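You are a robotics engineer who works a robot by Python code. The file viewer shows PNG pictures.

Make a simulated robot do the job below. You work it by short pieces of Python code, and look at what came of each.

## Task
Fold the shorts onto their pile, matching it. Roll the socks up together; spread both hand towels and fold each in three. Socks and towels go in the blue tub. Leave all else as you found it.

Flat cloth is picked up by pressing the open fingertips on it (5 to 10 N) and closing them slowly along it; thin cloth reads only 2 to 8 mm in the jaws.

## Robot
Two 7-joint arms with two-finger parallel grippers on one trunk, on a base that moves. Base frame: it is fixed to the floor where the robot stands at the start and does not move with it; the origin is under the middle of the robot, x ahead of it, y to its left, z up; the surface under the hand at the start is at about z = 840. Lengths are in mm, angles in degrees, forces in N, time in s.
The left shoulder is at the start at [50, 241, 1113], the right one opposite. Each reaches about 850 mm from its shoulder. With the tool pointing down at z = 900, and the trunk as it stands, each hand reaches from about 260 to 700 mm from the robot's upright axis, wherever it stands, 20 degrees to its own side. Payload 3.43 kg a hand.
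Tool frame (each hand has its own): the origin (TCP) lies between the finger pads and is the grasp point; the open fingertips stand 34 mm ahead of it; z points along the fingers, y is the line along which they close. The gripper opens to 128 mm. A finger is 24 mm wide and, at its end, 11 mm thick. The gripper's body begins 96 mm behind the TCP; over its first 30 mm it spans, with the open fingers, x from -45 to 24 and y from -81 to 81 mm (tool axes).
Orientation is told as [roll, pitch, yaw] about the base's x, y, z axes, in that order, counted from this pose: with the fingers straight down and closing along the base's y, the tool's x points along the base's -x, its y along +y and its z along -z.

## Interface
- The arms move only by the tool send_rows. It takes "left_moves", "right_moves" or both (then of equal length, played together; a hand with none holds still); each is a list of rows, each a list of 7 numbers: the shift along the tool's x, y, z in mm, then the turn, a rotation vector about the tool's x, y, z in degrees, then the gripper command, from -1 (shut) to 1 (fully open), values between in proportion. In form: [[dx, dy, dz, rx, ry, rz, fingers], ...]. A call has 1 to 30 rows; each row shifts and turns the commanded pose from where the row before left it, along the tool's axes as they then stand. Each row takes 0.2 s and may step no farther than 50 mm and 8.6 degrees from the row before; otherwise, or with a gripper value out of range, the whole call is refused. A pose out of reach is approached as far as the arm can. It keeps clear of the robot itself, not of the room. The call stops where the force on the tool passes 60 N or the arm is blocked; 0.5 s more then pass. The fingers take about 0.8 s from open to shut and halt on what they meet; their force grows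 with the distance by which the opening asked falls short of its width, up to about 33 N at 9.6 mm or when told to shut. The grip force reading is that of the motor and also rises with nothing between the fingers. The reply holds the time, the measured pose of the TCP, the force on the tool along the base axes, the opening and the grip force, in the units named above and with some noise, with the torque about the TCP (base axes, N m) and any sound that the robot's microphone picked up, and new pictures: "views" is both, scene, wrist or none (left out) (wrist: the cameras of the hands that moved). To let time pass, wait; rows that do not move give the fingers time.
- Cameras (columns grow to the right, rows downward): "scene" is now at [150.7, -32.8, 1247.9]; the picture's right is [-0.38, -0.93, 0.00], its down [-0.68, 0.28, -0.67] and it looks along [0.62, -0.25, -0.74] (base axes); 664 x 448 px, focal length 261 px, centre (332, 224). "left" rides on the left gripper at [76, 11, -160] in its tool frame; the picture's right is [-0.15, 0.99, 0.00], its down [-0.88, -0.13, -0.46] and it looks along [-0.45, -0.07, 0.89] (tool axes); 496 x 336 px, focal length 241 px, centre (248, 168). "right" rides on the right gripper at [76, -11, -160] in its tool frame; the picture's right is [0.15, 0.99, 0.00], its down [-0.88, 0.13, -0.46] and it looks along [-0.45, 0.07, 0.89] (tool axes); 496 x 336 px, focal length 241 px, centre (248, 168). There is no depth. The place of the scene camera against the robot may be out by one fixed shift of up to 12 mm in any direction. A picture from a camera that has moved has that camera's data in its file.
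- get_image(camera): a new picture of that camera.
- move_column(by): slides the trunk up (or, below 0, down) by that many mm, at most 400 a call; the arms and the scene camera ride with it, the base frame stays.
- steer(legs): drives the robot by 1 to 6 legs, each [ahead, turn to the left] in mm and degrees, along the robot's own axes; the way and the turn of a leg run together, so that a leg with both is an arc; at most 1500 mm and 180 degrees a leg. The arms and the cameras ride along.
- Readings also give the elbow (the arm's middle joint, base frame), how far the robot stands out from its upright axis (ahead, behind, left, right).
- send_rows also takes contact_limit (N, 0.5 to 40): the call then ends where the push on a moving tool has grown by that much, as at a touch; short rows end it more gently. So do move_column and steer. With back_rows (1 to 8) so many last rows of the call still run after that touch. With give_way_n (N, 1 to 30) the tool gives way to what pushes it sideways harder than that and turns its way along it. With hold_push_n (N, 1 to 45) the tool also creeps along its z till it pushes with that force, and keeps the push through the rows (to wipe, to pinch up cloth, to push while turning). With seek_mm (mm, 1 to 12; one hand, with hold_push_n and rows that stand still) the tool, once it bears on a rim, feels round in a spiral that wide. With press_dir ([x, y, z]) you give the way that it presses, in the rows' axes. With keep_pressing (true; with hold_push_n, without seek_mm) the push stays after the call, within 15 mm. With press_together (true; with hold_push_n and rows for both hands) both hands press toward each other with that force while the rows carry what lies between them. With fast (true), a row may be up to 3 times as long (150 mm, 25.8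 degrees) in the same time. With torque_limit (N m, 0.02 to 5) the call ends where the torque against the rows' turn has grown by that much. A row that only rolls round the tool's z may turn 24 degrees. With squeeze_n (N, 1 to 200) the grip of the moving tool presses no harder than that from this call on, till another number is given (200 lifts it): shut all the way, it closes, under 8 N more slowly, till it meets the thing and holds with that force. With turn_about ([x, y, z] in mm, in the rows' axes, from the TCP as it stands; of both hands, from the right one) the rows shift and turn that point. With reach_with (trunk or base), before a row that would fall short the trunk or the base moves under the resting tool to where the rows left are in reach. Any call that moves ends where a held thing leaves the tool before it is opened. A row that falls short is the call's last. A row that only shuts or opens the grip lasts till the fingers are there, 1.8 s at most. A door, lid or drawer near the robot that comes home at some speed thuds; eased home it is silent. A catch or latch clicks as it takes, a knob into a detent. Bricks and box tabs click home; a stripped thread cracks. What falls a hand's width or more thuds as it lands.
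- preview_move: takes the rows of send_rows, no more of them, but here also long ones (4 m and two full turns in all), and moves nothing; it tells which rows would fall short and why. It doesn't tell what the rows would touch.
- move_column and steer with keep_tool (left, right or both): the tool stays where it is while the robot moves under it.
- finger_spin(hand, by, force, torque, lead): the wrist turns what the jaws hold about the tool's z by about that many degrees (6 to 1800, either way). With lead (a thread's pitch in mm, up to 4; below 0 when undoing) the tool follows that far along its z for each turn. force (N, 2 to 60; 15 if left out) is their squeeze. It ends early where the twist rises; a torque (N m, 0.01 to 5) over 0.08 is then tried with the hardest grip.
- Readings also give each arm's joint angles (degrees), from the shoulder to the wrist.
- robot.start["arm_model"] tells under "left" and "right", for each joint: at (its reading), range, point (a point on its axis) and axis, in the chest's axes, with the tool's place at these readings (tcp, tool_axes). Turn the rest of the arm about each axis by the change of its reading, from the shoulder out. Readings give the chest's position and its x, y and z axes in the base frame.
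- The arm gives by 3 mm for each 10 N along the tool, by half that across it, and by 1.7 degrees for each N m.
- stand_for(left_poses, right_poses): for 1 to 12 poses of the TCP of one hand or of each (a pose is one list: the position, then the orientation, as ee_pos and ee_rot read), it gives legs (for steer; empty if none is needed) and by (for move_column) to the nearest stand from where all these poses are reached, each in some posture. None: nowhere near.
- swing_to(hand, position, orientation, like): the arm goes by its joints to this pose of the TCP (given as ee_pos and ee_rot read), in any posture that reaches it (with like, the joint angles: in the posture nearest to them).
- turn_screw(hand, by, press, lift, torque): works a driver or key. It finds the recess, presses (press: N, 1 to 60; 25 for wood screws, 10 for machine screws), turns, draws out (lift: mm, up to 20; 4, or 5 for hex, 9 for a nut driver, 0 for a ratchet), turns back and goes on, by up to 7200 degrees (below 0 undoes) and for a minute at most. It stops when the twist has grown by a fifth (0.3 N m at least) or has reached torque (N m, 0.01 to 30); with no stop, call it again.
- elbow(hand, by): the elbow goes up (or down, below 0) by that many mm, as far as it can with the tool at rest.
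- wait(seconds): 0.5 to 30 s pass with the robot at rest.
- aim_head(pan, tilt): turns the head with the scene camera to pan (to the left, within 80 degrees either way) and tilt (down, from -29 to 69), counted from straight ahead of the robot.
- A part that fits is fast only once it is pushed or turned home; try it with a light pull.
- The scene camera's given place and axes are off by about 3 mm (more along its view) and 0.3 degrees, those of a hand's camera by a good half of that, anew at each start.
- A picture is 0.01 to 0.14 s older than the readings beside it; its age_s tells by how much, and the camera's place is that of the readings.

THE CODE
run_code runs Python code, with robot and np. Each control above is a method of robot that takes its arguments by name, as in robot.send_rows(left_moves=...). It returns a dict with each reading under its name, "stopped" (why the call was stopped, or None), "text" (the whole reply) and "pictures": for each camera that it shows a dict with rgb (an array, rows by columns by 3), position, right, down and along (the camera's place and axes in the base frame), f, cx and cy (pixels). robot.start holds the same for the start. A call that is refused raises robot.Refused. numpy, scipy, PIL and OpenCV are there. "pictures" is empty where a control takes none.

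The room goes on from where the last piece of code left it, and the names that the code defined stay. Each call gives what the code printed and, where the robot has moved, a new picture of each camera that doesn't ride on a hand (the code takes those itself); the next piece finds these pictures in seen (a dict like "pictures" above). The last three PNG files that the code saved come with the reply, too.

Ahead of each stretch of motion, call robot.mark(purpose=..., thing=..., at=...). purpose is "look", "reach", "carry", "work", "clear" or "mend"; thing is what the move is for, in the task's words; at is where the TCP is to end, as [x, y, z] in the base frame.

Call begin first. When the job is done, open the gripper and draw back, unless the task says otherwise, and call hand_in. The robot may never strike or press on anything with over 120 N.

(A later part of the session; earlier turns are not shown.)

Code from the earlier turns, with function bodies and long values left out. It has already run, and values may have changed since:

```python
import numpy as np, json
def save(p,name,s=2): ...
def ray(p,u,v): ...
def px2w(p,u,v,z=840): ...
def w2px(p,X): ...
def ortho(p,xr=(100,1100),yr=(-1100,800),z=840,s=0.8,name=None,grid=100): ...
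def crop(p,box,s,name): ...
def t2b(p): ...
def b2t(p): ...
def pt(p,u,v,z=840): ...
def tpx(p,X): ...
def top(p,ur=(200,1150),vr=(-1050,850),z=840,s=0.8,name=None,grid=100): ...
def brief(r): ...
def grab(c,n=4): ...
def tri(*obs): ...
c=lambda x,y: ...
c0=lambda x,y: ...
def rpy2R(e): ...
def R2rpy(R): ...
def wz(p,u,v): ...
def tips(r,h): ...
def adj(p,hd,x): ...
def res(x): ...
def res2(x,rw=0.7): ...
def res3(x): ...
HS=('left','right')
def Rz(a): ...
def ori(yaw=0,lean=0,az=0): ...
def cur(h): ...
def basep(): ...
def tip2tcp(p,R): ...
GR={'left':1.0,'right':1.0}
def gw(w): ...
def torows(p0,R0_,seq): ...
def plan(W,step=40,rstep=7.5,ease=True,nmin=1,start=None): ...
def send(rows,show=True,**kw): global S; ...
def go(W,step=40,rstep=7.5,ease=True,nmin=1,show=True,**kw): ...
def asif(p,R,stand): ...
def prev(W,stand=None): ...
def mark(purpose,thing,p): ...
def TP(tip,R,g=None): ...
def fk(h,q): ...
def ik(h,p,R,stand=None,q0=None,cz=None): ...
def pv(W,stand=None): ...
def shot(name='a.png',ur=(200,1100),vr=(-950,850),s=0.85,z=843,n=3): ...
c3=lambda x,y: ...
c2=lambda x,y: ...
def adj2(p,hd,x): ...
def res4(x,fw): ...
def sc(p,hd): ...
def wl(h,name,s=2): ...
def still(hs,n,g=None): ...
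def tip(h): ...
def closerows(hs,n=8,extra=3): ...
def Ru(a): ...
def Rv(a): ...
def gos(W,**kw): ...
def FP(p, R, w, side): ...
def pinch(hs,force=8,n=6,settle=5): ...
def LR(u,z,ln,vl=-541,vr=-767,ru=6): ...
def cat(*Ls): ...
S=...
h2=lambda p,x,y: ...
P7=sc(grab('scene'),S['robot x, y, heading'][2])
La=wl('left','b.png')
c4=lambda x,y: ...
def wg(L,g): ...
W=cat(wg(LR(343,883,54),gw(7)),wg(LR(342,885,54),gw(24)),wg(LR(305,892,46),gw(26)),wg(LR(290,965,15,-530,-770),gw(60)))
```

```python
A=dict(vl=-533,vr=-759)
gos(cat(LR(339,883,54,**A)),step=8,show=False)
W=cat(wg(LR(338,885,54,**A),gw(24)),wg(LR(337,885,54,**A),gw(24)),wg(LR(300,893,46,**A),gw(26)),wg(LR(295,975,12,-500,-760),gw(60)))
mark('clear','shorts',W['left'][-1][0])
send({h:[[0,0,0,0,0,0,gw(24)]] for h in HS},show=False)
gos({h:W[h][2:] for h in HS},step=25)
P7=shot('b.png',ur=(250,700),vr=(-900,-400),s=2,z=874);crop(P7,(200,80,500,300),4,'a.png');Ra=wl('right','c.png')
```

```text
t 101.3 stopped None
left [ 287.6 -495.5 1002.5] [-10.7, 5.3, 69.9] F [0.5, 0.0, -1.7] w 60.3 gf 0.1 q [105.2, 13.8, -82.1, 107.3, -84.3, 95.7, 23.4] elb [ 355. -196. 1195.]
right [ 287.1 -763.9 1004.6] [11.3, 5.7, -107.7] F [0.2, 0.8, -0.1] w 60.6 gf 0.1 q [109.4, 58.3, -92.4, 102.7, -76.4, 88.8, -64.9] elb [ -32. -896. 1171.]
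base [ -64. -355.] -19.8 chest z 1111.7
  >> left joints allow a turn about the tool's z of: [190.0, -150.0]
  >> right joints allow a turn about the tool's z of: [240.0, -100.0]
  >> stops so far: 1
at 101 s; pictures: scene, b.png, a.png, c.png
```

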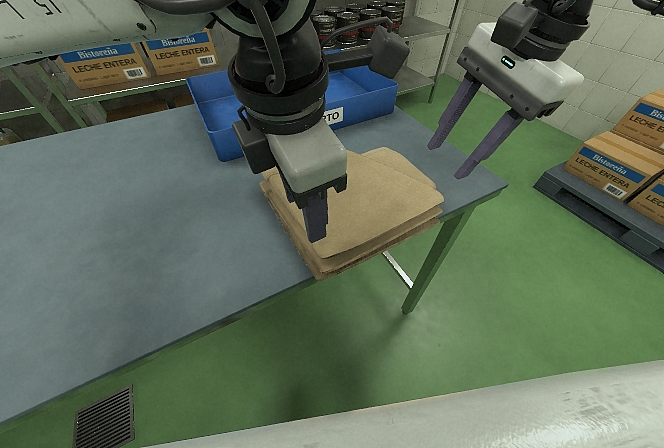

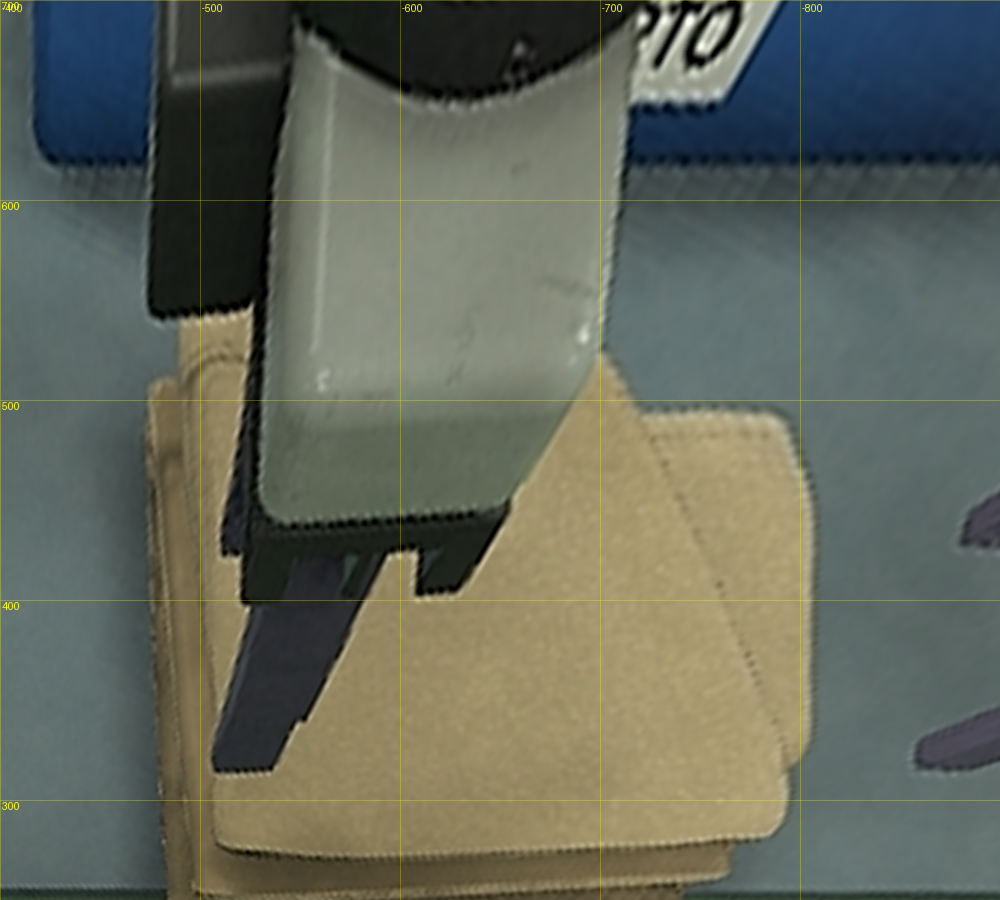

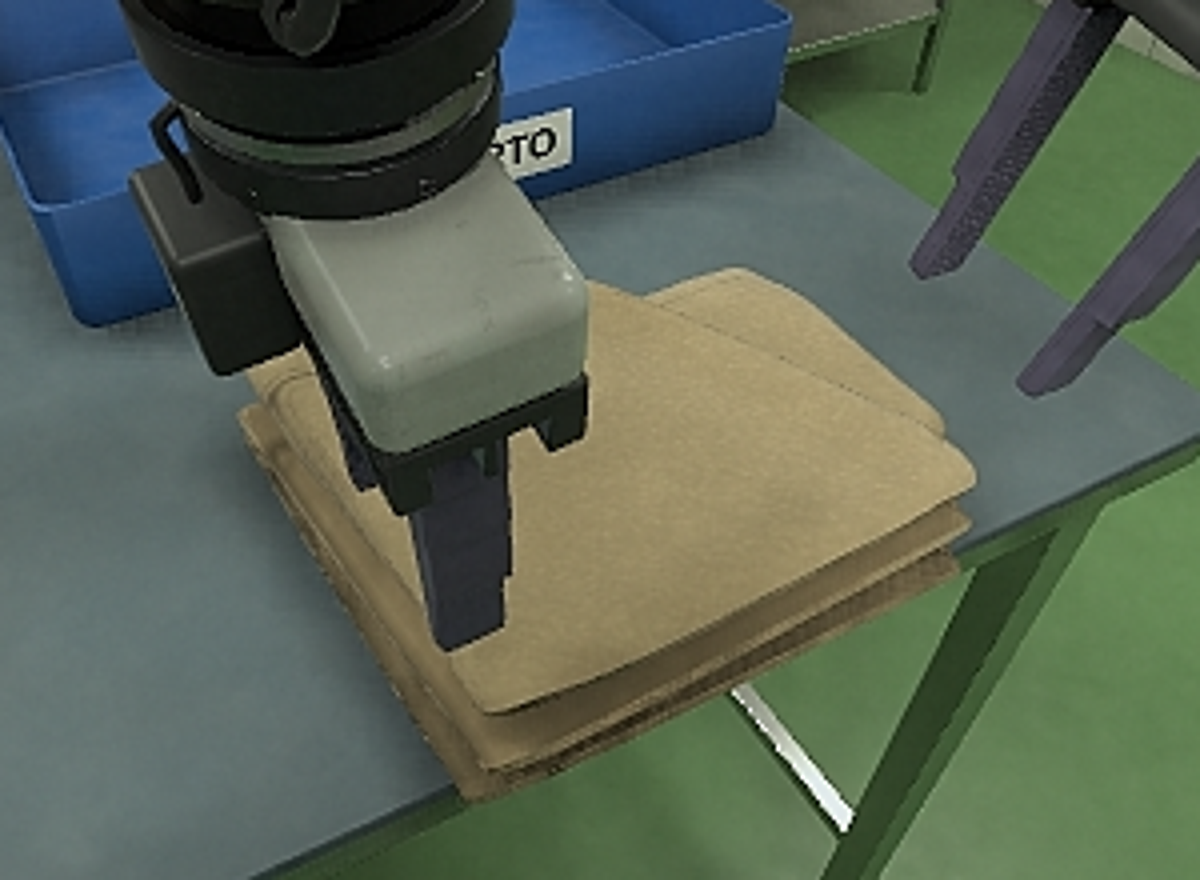

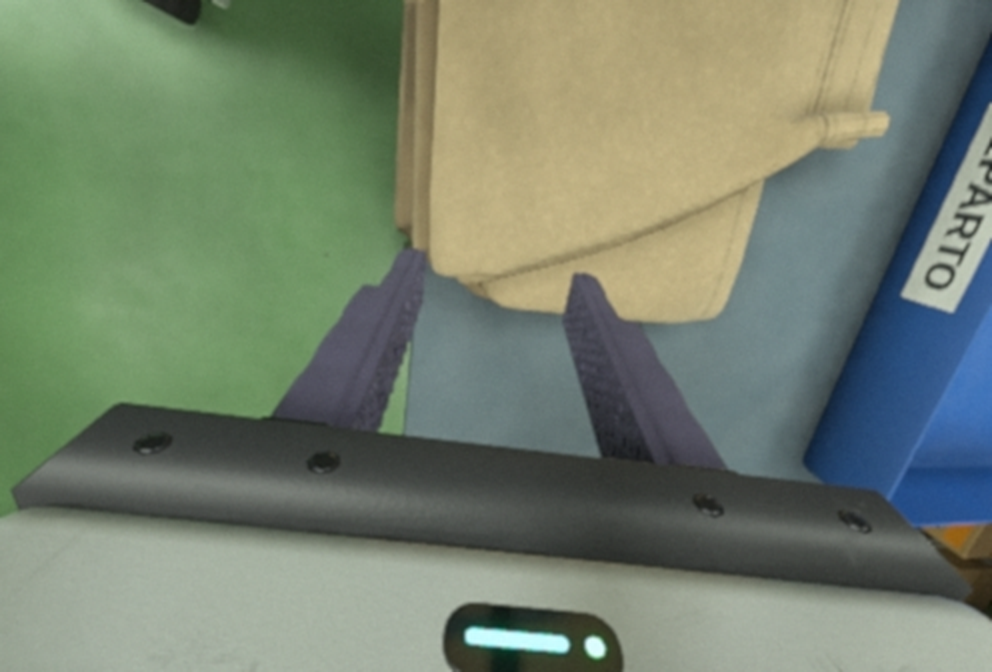

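```python
La=wl('left','a.png')
c4=lambda x,y:(P7,200+x/4,80+y/4)
print('pile NL',pt(*c4(488,768),862).round(),'NR',pt(*c4(972,522),862).round(),'FL',pt(*c4(238,412),862).round())
print('bottom NL',pt(*c4(467,800),842).round(),'NR',pt(*c4(960,570),842).round())
print('mine NR',tri(c4(976,482),h2(Ra,434,270)),'pile NR',tri(c4(972,522),h2(Ra,418,250)))
top(La,ur=(200,700),vr=(-850,-400),s=2,z=874,name='b.png',grid=50)
top(Ra,ur=(200,700),vr=(-900,-450),s=2,z=874,name='c.png',grid=50)
```

```text
pile NL [ 261. -501.  862.] NR [ 270. -776.  862.] FL [ 523. -478.  862.]
bottom NL [ 262. -490.  842.] NR [ 258. -766.  842.]
mine NR (array([ 277.6, -776.7,  882.9]), [0.0, 0.0]) pile NR (array([ 267.4, -769.5,  868.1]), [1.1, 1.1])
at 101 s; pictures: a.png, b.png, c.png
```

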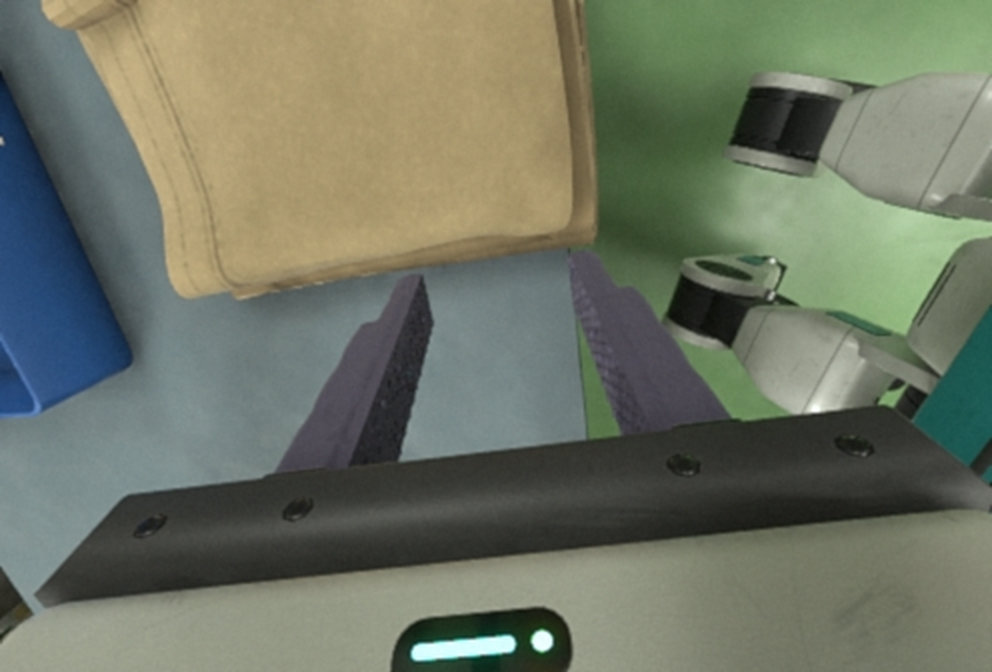

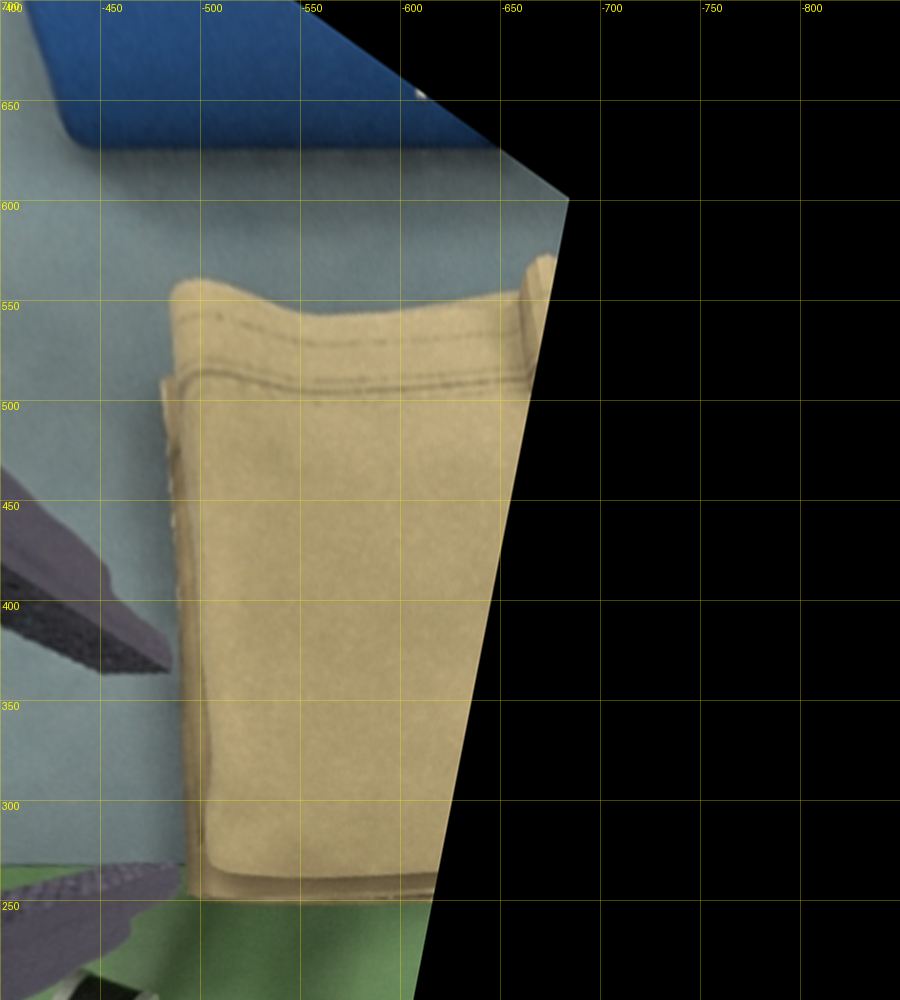

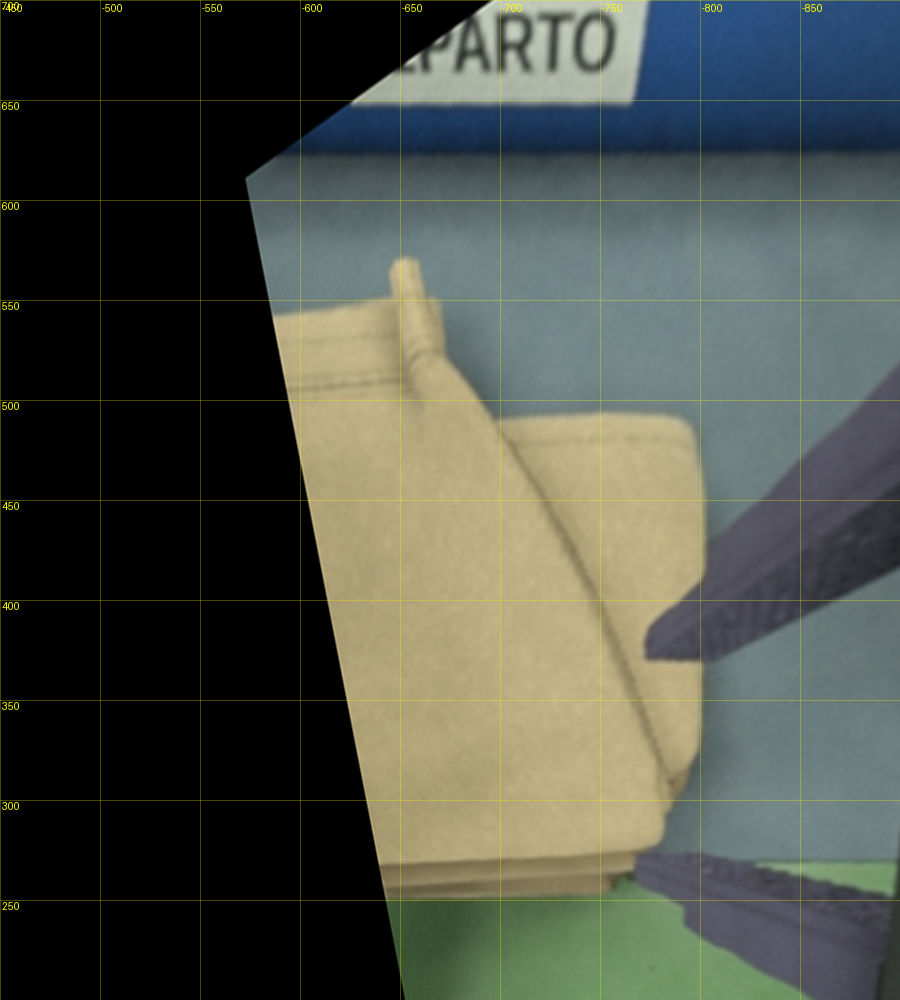

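```python
def L2R(pl,pr,ln,g=None,ru=6): return {'left':TP(pl,Rv(-ln)@Ru(-ru)@ori(90),g),'right':TP(pr,Rv(-ln)@Ru(ru)@ori(-90),g)}
W=cat(L2R([238,-522,925],[238,-745,925],12,gw(10)),L2R([232,-524,870],[230,-742,870],12,-1),L2R([236,-525,847],[232,-742,847],12,-1))
W2=cat(L2R([311,-540,847],[301,-757,847],12,-1))
print(pv({h:W[h]+W2[h] for h in HS}))
mark('mend','pile of shorts',W2['left'][-1][0])
if gos(W,step=30):
    gos(W2,step=10)
    La=wl('left','a.png');Ra=wl('right','c.png')
    P7=shot('b.png',ur=(250,700),vr=(-900,-400),s=2,z=862)
```

```text
every row is in reach
t 103.2 stopped None
left [ 228.7 -521.9  880.6] [-11.6, 6.1, 70.4] F [-1.0, -0.6, -0.7] w 0.0 gf 23.5 q [96.3, 4.1, -94.8, 112.9, -98.8, 86.1, 39.4] elb [ 351. -250. 1142.]
right [ 225.6 -744.6  880.3] [12.1, 6.2, -107.7] F [0.9, 0.0, 0.9] w 0.0 gf 22.7 q [99.8, 70.5, -101.3, 122.4, -89.2, 73.0, -58.7] elb [ -88. -910. 1127.]
base [ -64. -355.] -19.8 chest z 1110.1
  >> left joints allow a turn about the tool's z of: [210.0, -140.0]
  >> right joints allow a turn about the tool's z of: [230.0, -110.0]
  >> stops so far: 1
t 105.3 stopped None
left [ 303.6 -536.5  880.1] [-11.9, 5.8, 70.0] F [-1.9, 0.9, -2.4] w 0.0 gf 23.7 q [95.5, 7.9, -95.4, 102.2, -98.9, 83.8, 24.5] elb [ 358. -231. 1138.]
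right [ 294.2 -761.3  879.8] [11.9, 5.9, -107.7] F [-0.8, 2.3, 1.0] w 0.0 gf 22.4 q [97.5, 59.7, -99.5, 106.5, -87.1, 72.7, -64.1] elb [ -31. -901. 1129.]
base [ -64. -355.] -19.8 chest z 1110.1
  >> left joints allow a turn about the tool's z of: [190.0, -150.0]
  >> right joints allow a turn about the tool's z of: [230.0, -100.0]
  >> stops so far: 1
at 105 s; pictures: scene, a.png, c.png, b.png
```

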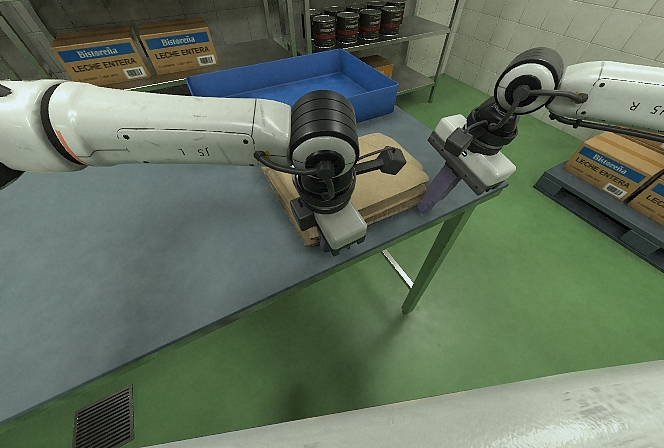

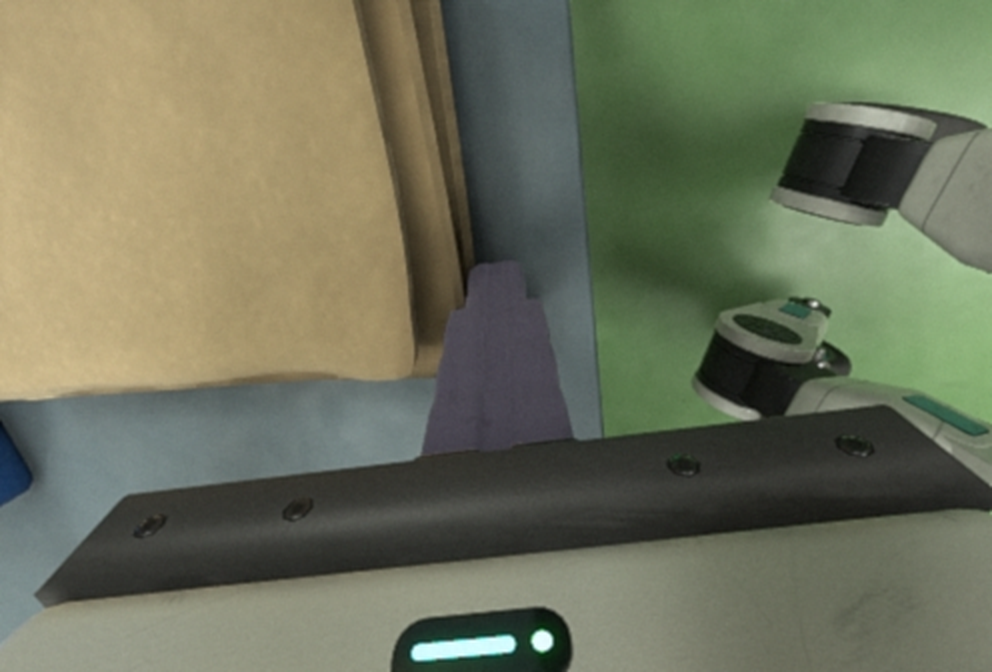

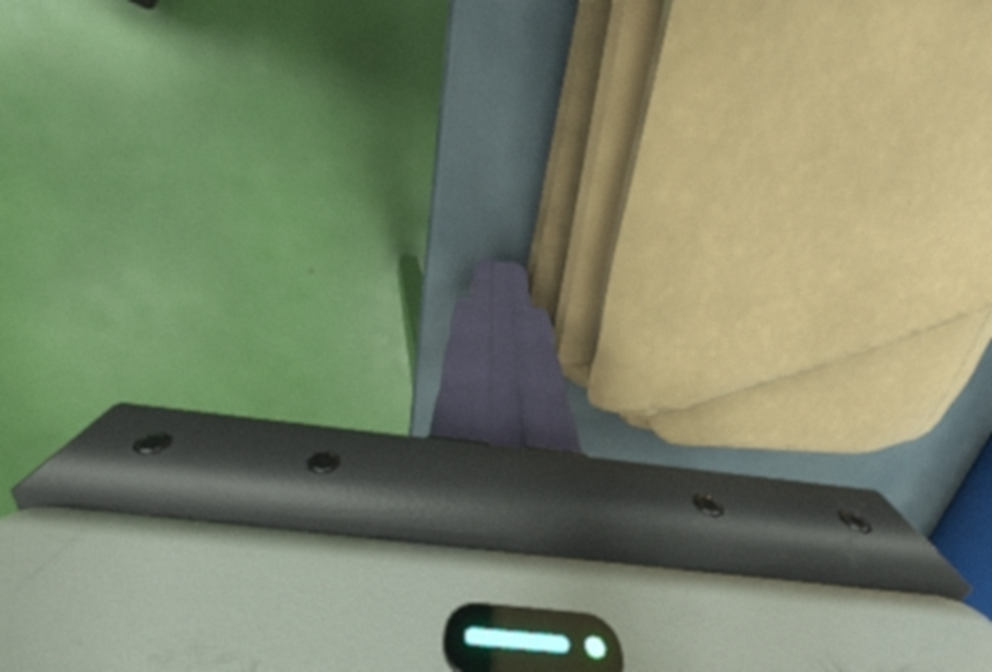

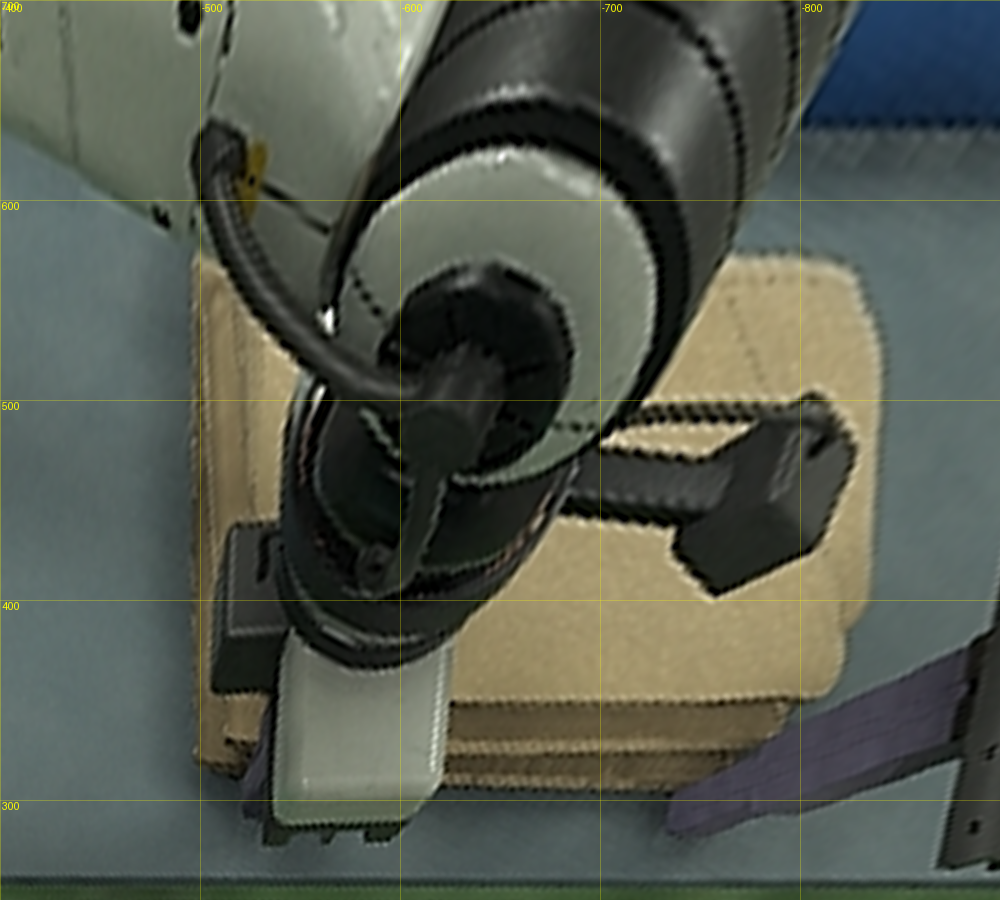

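```python
st=(10,480,0)
a=asif(*TP([545,660,975],ori(25))[:2],st);b=asif(*TP([545,325,975],ori(-25))[:2],st)
W0=L2R([296,-538,880],[287,-757,880],12,-1); W1=L2R([300,-520,960],[295,-750,960],8,gw(20))
W={'left':[W0['left'],W1['left'],(a[0],a[1],gw(44))],'right':[W0['right'],W1['right'],(b[0],b[1],gw(44))]}
mark('clear','pile of shorts',a[0])
gos(W,step=44,rstep=8)
P8=shot('b.png',ur=(250,700),vr=(-900,-400),s=2,z=866);crop(P8,(200,80,500,300),4,'a.png')
```

```text
t 108.9 stopped None
left [ 500.7 -367.8 1009.6] [0.2, -0.1, -14.1] F [-0.2, -2.9, -1.5] w 43.9 gf 0.2 q [102.8, 29.9, -85.9, 74.2, -82.2, 103.2, -109.7] elb [ 362. -111. 1175.]
right [ 387.2 -680.9 1008.6] [-0.1, 0.0, -63.4] F [-0.9, -0.4, -0.1] w 43.4 gf 0.0 q [106.5, 25.1, -92.4, 72.2, -77.1, 99.1, -107.6] elb [ 118. -802. 1194.]
base [ -64. -355.] -19.8 chest z 1112.3
  >> left joints allow a turn about the tool's z of: [60.0, -280.0]
  >> right joints allow a turn about the tool's z of: [290.0, -60.0]
  >> stops so far: 1
at 109 s; pictures: scene, b.png, a.png
```

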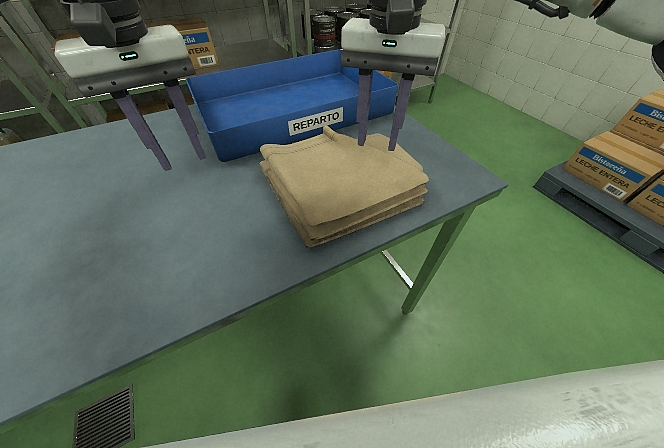

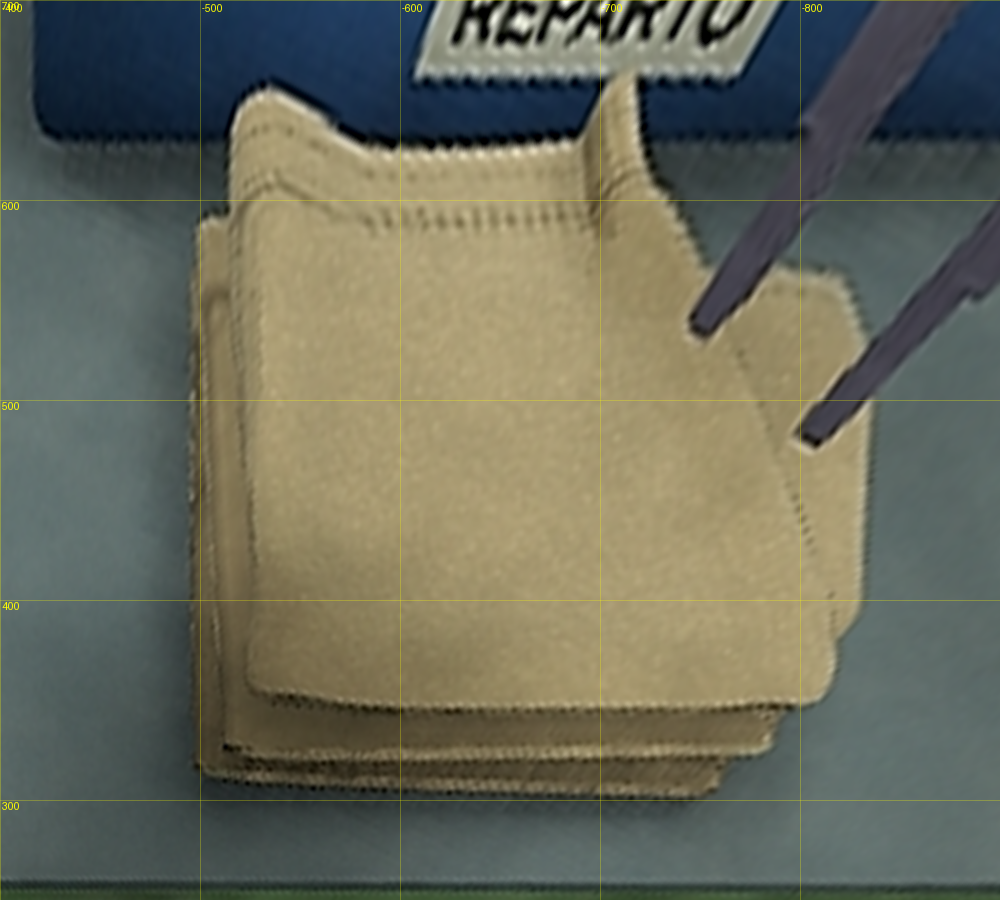

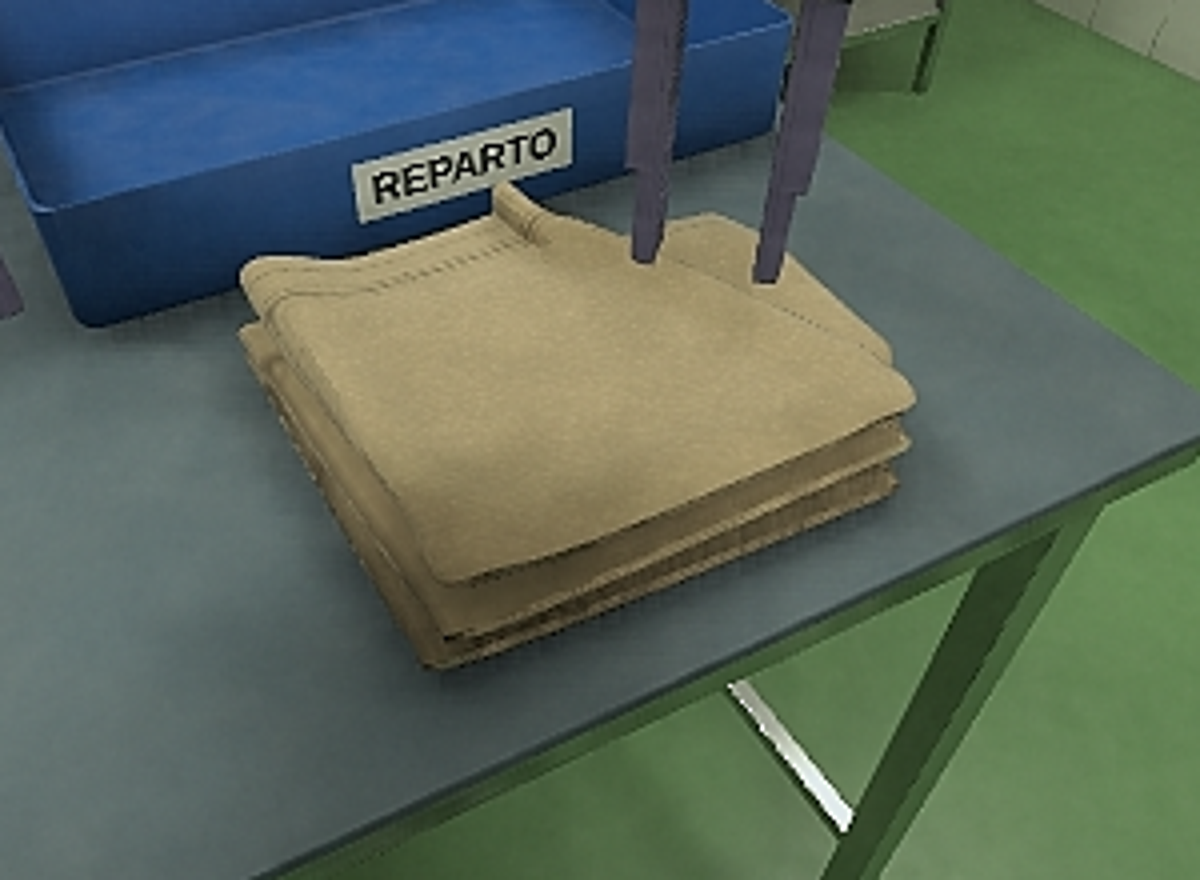

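```python
mark('reach','socks',[545,660,1009])
robot.aim_head(pan=0,tilt=50)
S=robot.steer(legs=[[0,105],[838,0]]); brief(S)
b,hd=basep()
S=robot.steer(legs=[[0,-hd]]); brief(S)
P9=shot('b.png',ur=(250,1050),vr=(-100,900),s=1.3,z=843,n=5);save(P9,'a.png')
```

```text
t 119.0 stopped None
left [-154.9  995.1 1009.8] [0.1, -0.3, 91.7] F [0.7, 0.6, -1.9] w 43.9 gf 0.0 q [102.8, 29.9, -85.8, 74.3, -82.3, 103.1, -109.5] elb [-365.  792. 1175.]
right [ 176.8  969.9 1008.3] [-0.1, 0.0, 42.3] F [-0.4, 0.2, 0.0] w 43.4 gf 0.0 q [106.5, 25.1, -92.4, 72.3, -77.1, 99.0, -107.5] elb [ 366.  743. 1193.]
base [-12. 438.] 85.8 chest z 1112.2
  >> stops so far: 1
t 122.9 stopped None
left [ 513.1  666.3 1009.8] [0.1, -0.3, 10.2] F [0.2, -0.3, -0.7] w 43.9 gf 0.1 q [102.8, 29.8, -85.8, 74.3, -82.4, 103.1, -109.5] elb [ 281.  844. 1175.]
right [ 537.   334.4 1008.4] [-0.1, 0.0, -39.2] F [0.3, 0.3, -0.3] w 43.4 gf 0.1 q [106.5, 25.2, -92.3, 72.4, -77.1, 99.0, -107.4] elb [ 341.  113. 1193.]
base [-12. 439.] 4.3 chest z 1112.2
  >> stops so far: 1
at 123 s; pictures: scene, b.png, a.png
```

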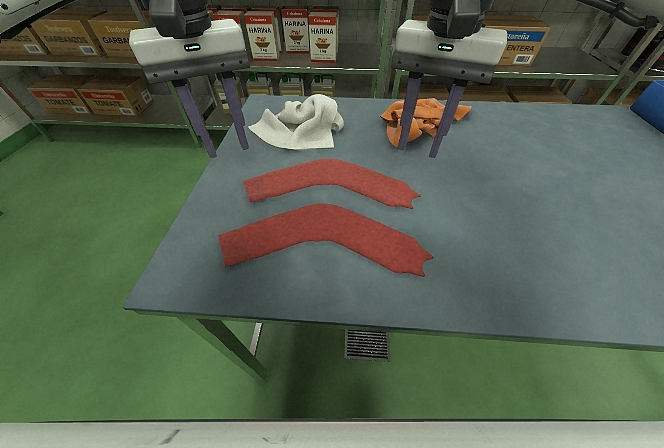

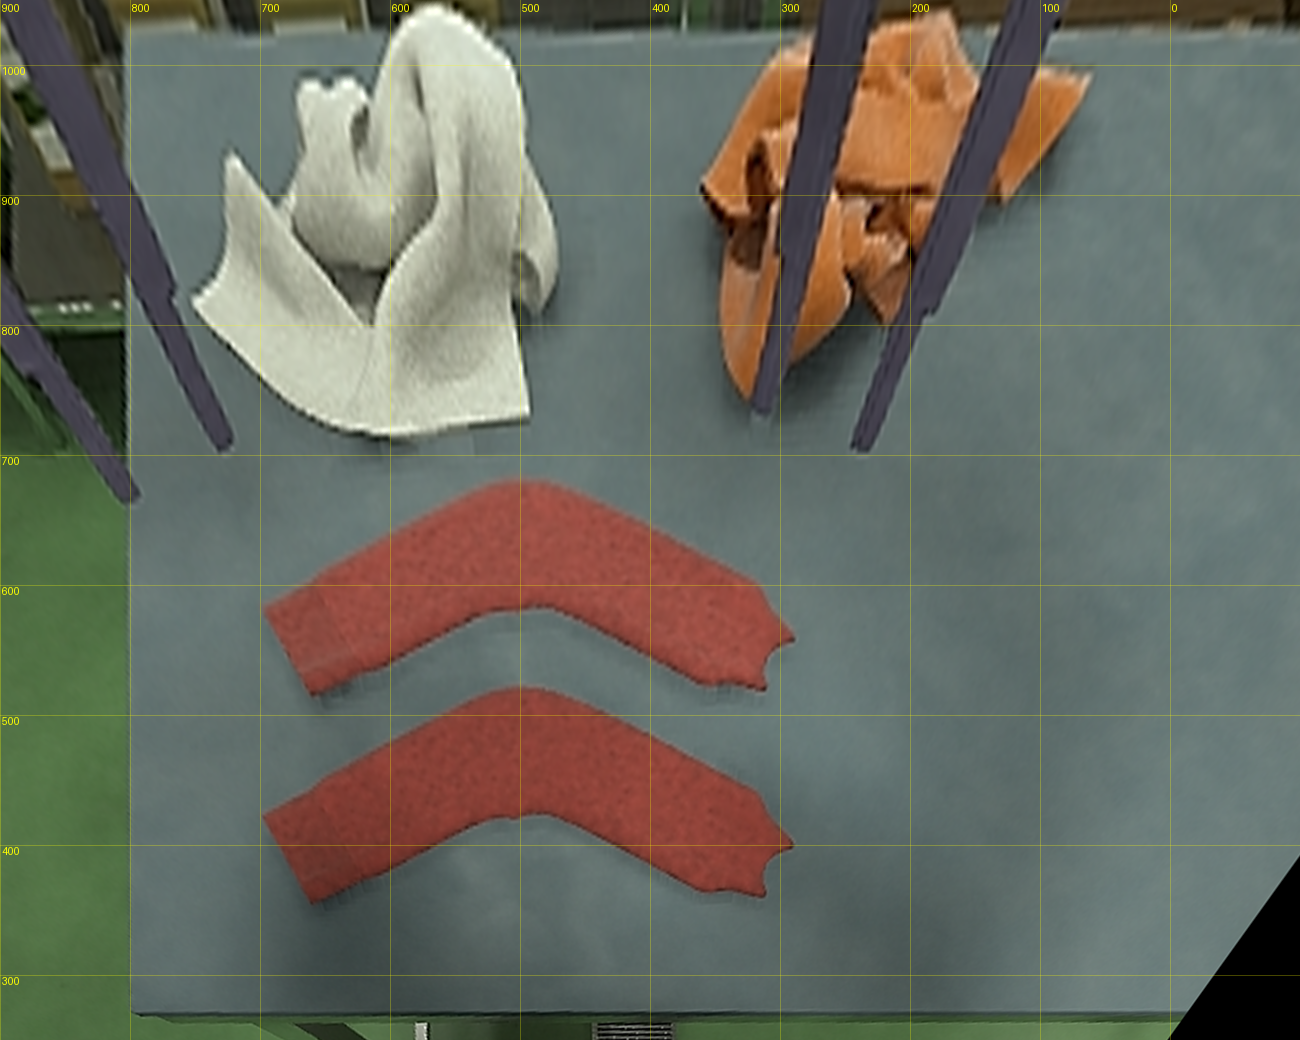

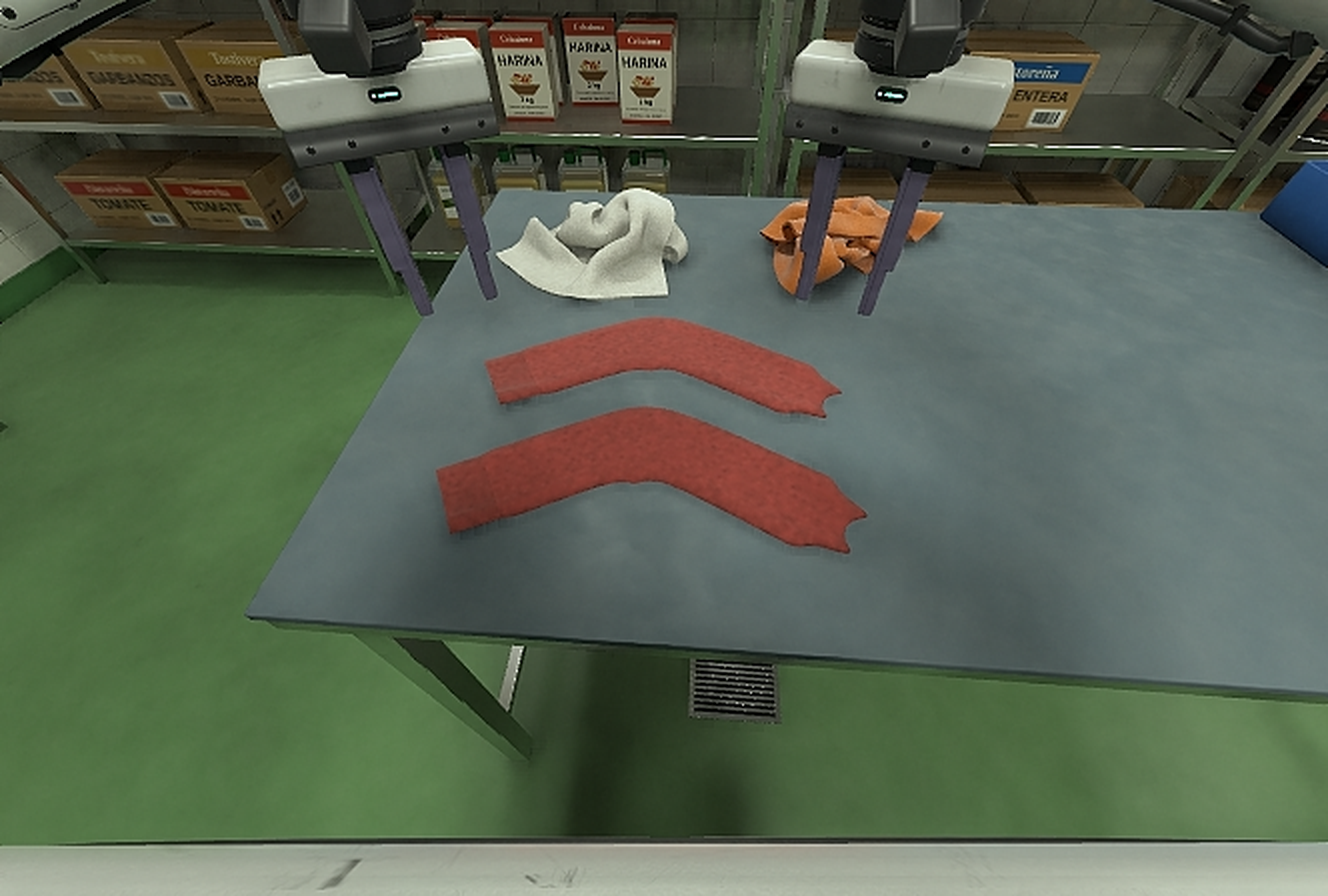

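```python
RL=ori(27.5);RR=ori(-24)
W={'left':[TP([562,650,885],RL,gw(44)),TP([564.5,649,848],RL)],'right':[TP([558,344,885],RR,gw(44)),TP([560.5,346,848],RR)]}
def pinch(hs,force=8,n=8,settle=5,keep={},**kw):
    """keep[h]=+1/-1: the finger on that side of tool y stays where it is"""
    send(still(hs,settle),show=False,hold_push_n=force)
    print('pressed',[(h,tip(h).round(1),S[h+'_force']) for h in hs])
    rows={}
    for h in hs:
        w=(GR[h]+1)*64; G=np.linspace(GR[h],-1,n+1)[1:]; dy=keep.get(h,0)*(w-5)/2/n
        rows[h]=[[0,0,0,0,0,0,float(G[0])]]+[[0.1*(-1)**i,dy,0,0,0,0,float(g)] for i,g in enumerate(np.r_[G[1:],-1])]+[[0,0,0,0,0,0,-1]]
        rows[h][0][0]=0.1
    send(rows,hold_push_n=force,**kw); print([tip(h).round(1) for h in hs])
mark('reach','socks',W['left'][-1][0])
if gos(W,step=38):
    pinch(HS,7,7,keep={'left':-1,'right':1})
    La=wl('left','a.png');Ra=wl('right','c.png')
    P9=shot('b.png',ur=(250,800),vr=(200,800),s=1.6,z=843)
```

```text
t 124.3 stopped None
left [564.4 648.8 882. ] [0.2, -0.2, 8.6] F [-1.0, 0.7, 0.5] w 43.9 gf 0.1 q [90.7, 21.8, -90.2, 61.3, -89.7, 90.4, -117.3] elb [ 307.  805. 1116.]
right [560.7 345.7 882. ] [-0.1, -0.1, -42.6] F [0.3, 1.1, 0.9] w 43.4 gf 0.0 q [94.4, 22.6, -96.6, 69.4, -84.6, 86.9, -105.5] elb [ 355.  127. 1133.]
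base [-12. 439.] 4.3 chest z 1112.2
  >> left joints allow a turn about the tool's z of: [50.0, -290.0]
  >> right joints allow a turn about the tool's z of: [280.0, -60.0]
  >> stops so far: 1
pressed [('left', array([564.7, 648.9, 842.8]), [-2.1, 1.0, 8.5]), ('right', array([560.4, 346.1, 843.4]), [-0.3, 1.0, 5.9])]
t 132.5 stopped None
left [573.2 631.8 876.9] [0.1, -0.4, 8.8] F [1.5, 3.3, 5.7] w 3.4 gf 22.2 q [90.1, 17.8, -90.3, 56.6, -90.1, 89.8, -117.9] elb [ 315.  784. 1113.]
right [567.8 363.9 877.4] [0.0, -0.3, -43.0] F [-1.7, -0.8, 8.0] w 3.4 gf 32.3 q [93.5, 18.6, -96.5, 64.7, -84.9, 86.5, -105.9] elb [ 361.  148. 1128.]
base [-12. 439.] 4.3 chest z 1112.3
  >> left joints allow a turn about the tool's z of: [50.0, -290.0]
  >> right joints allow a turn about the tool's z of: [280.0, -60.0]
  >> stops so far: 1
[array([573.3, 632. , 842.9]), array([568. , 363.8, 843.4])]
at 133 s; pictures: scene, a.png, c.png, b.png
```

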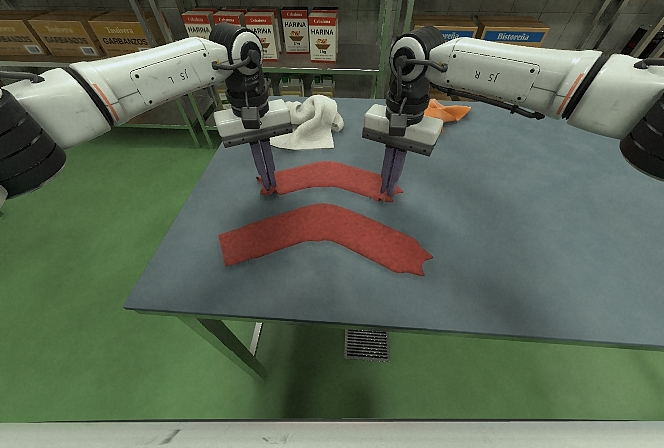

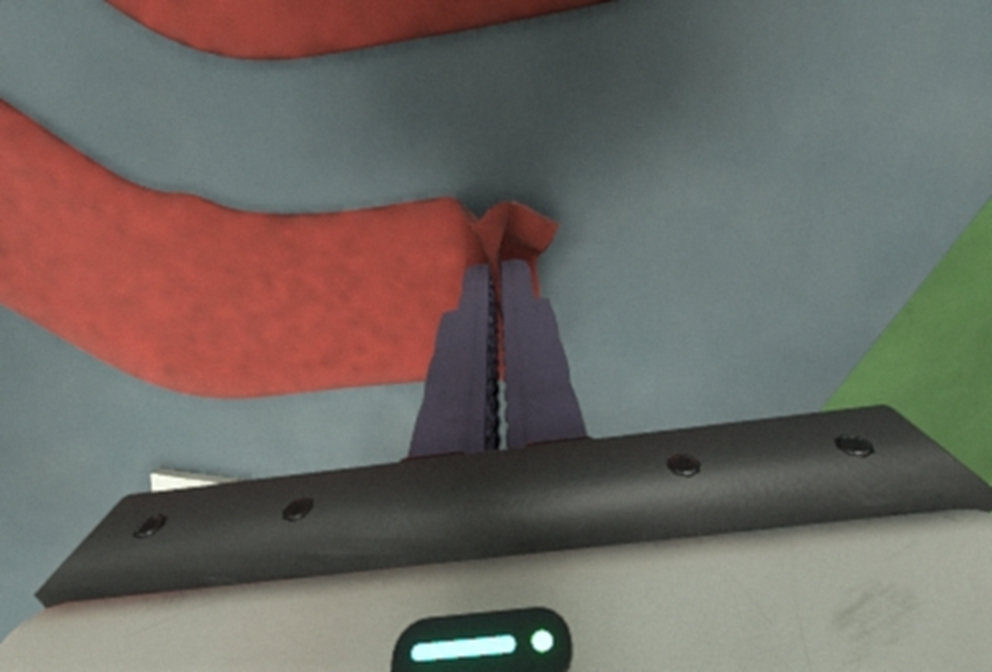

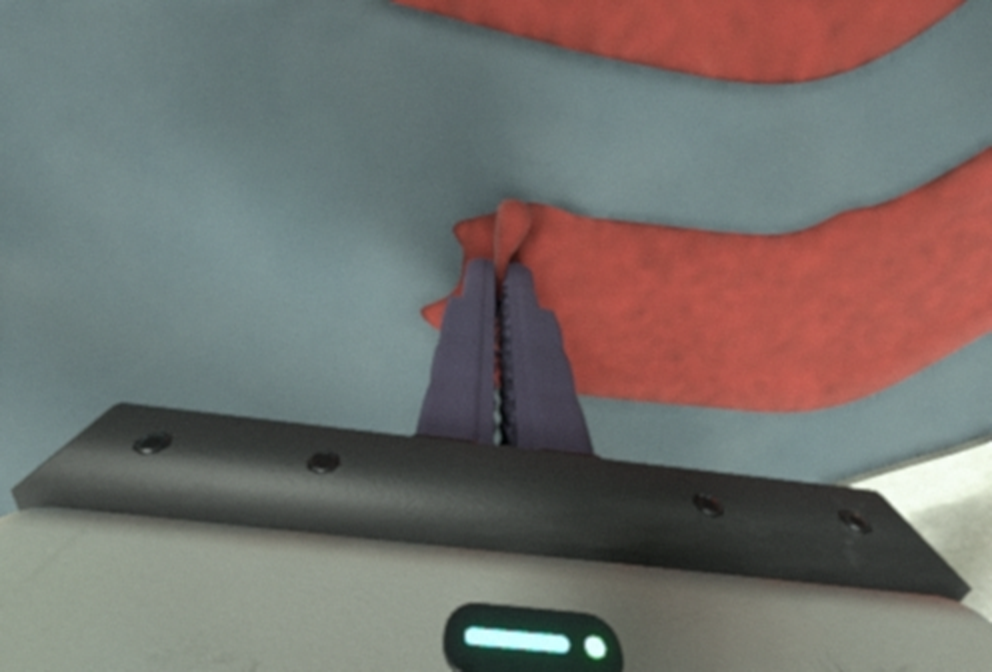

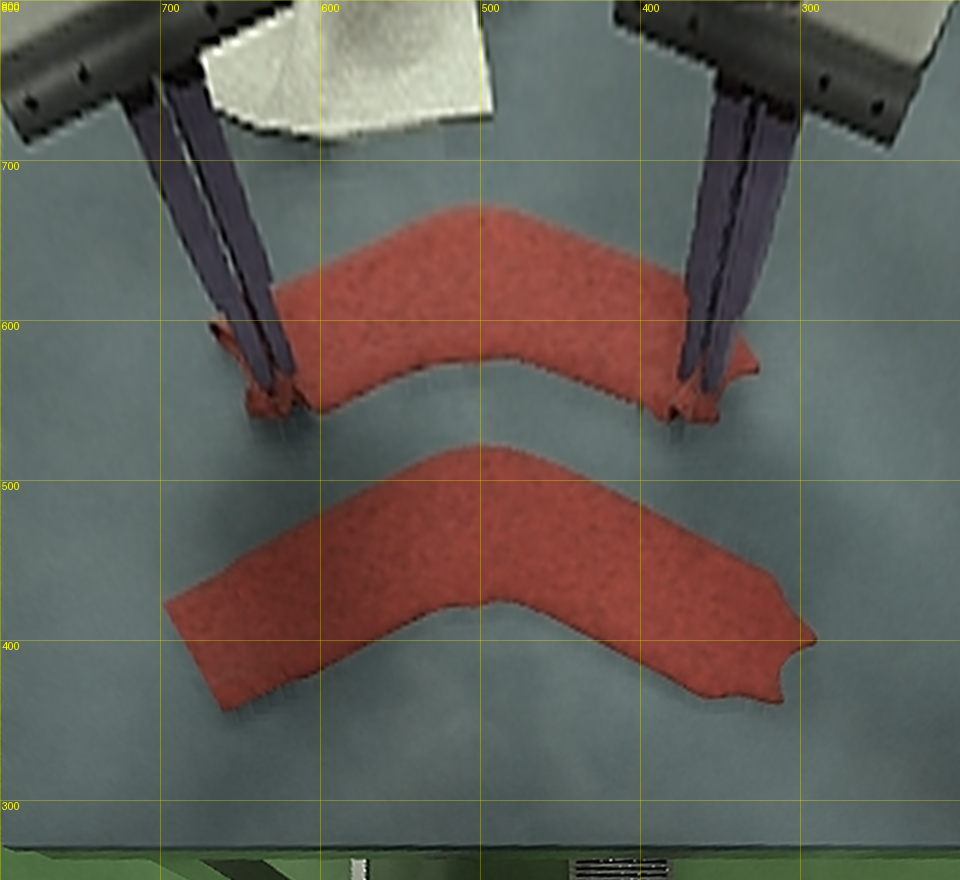

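```python
def SS(du,z): return {'left':TP([573+du,630,z],RL),'right':TP([568+du,366,z],RR)}
mark('carry','socks',SS(-160,850)['left'][0])
gos(cat(SS(-10,900),SS(-70,945),SS(-120,935)),step=28,show=False)
P9=sc(grab('scene'),S['robot x, y, heading'][2]);crop(P9,(180,100,480,320),4,'a.png');La=wl('left','c.png')
```

```text
at 135 s; pictures: scene, a.png, c.png
```

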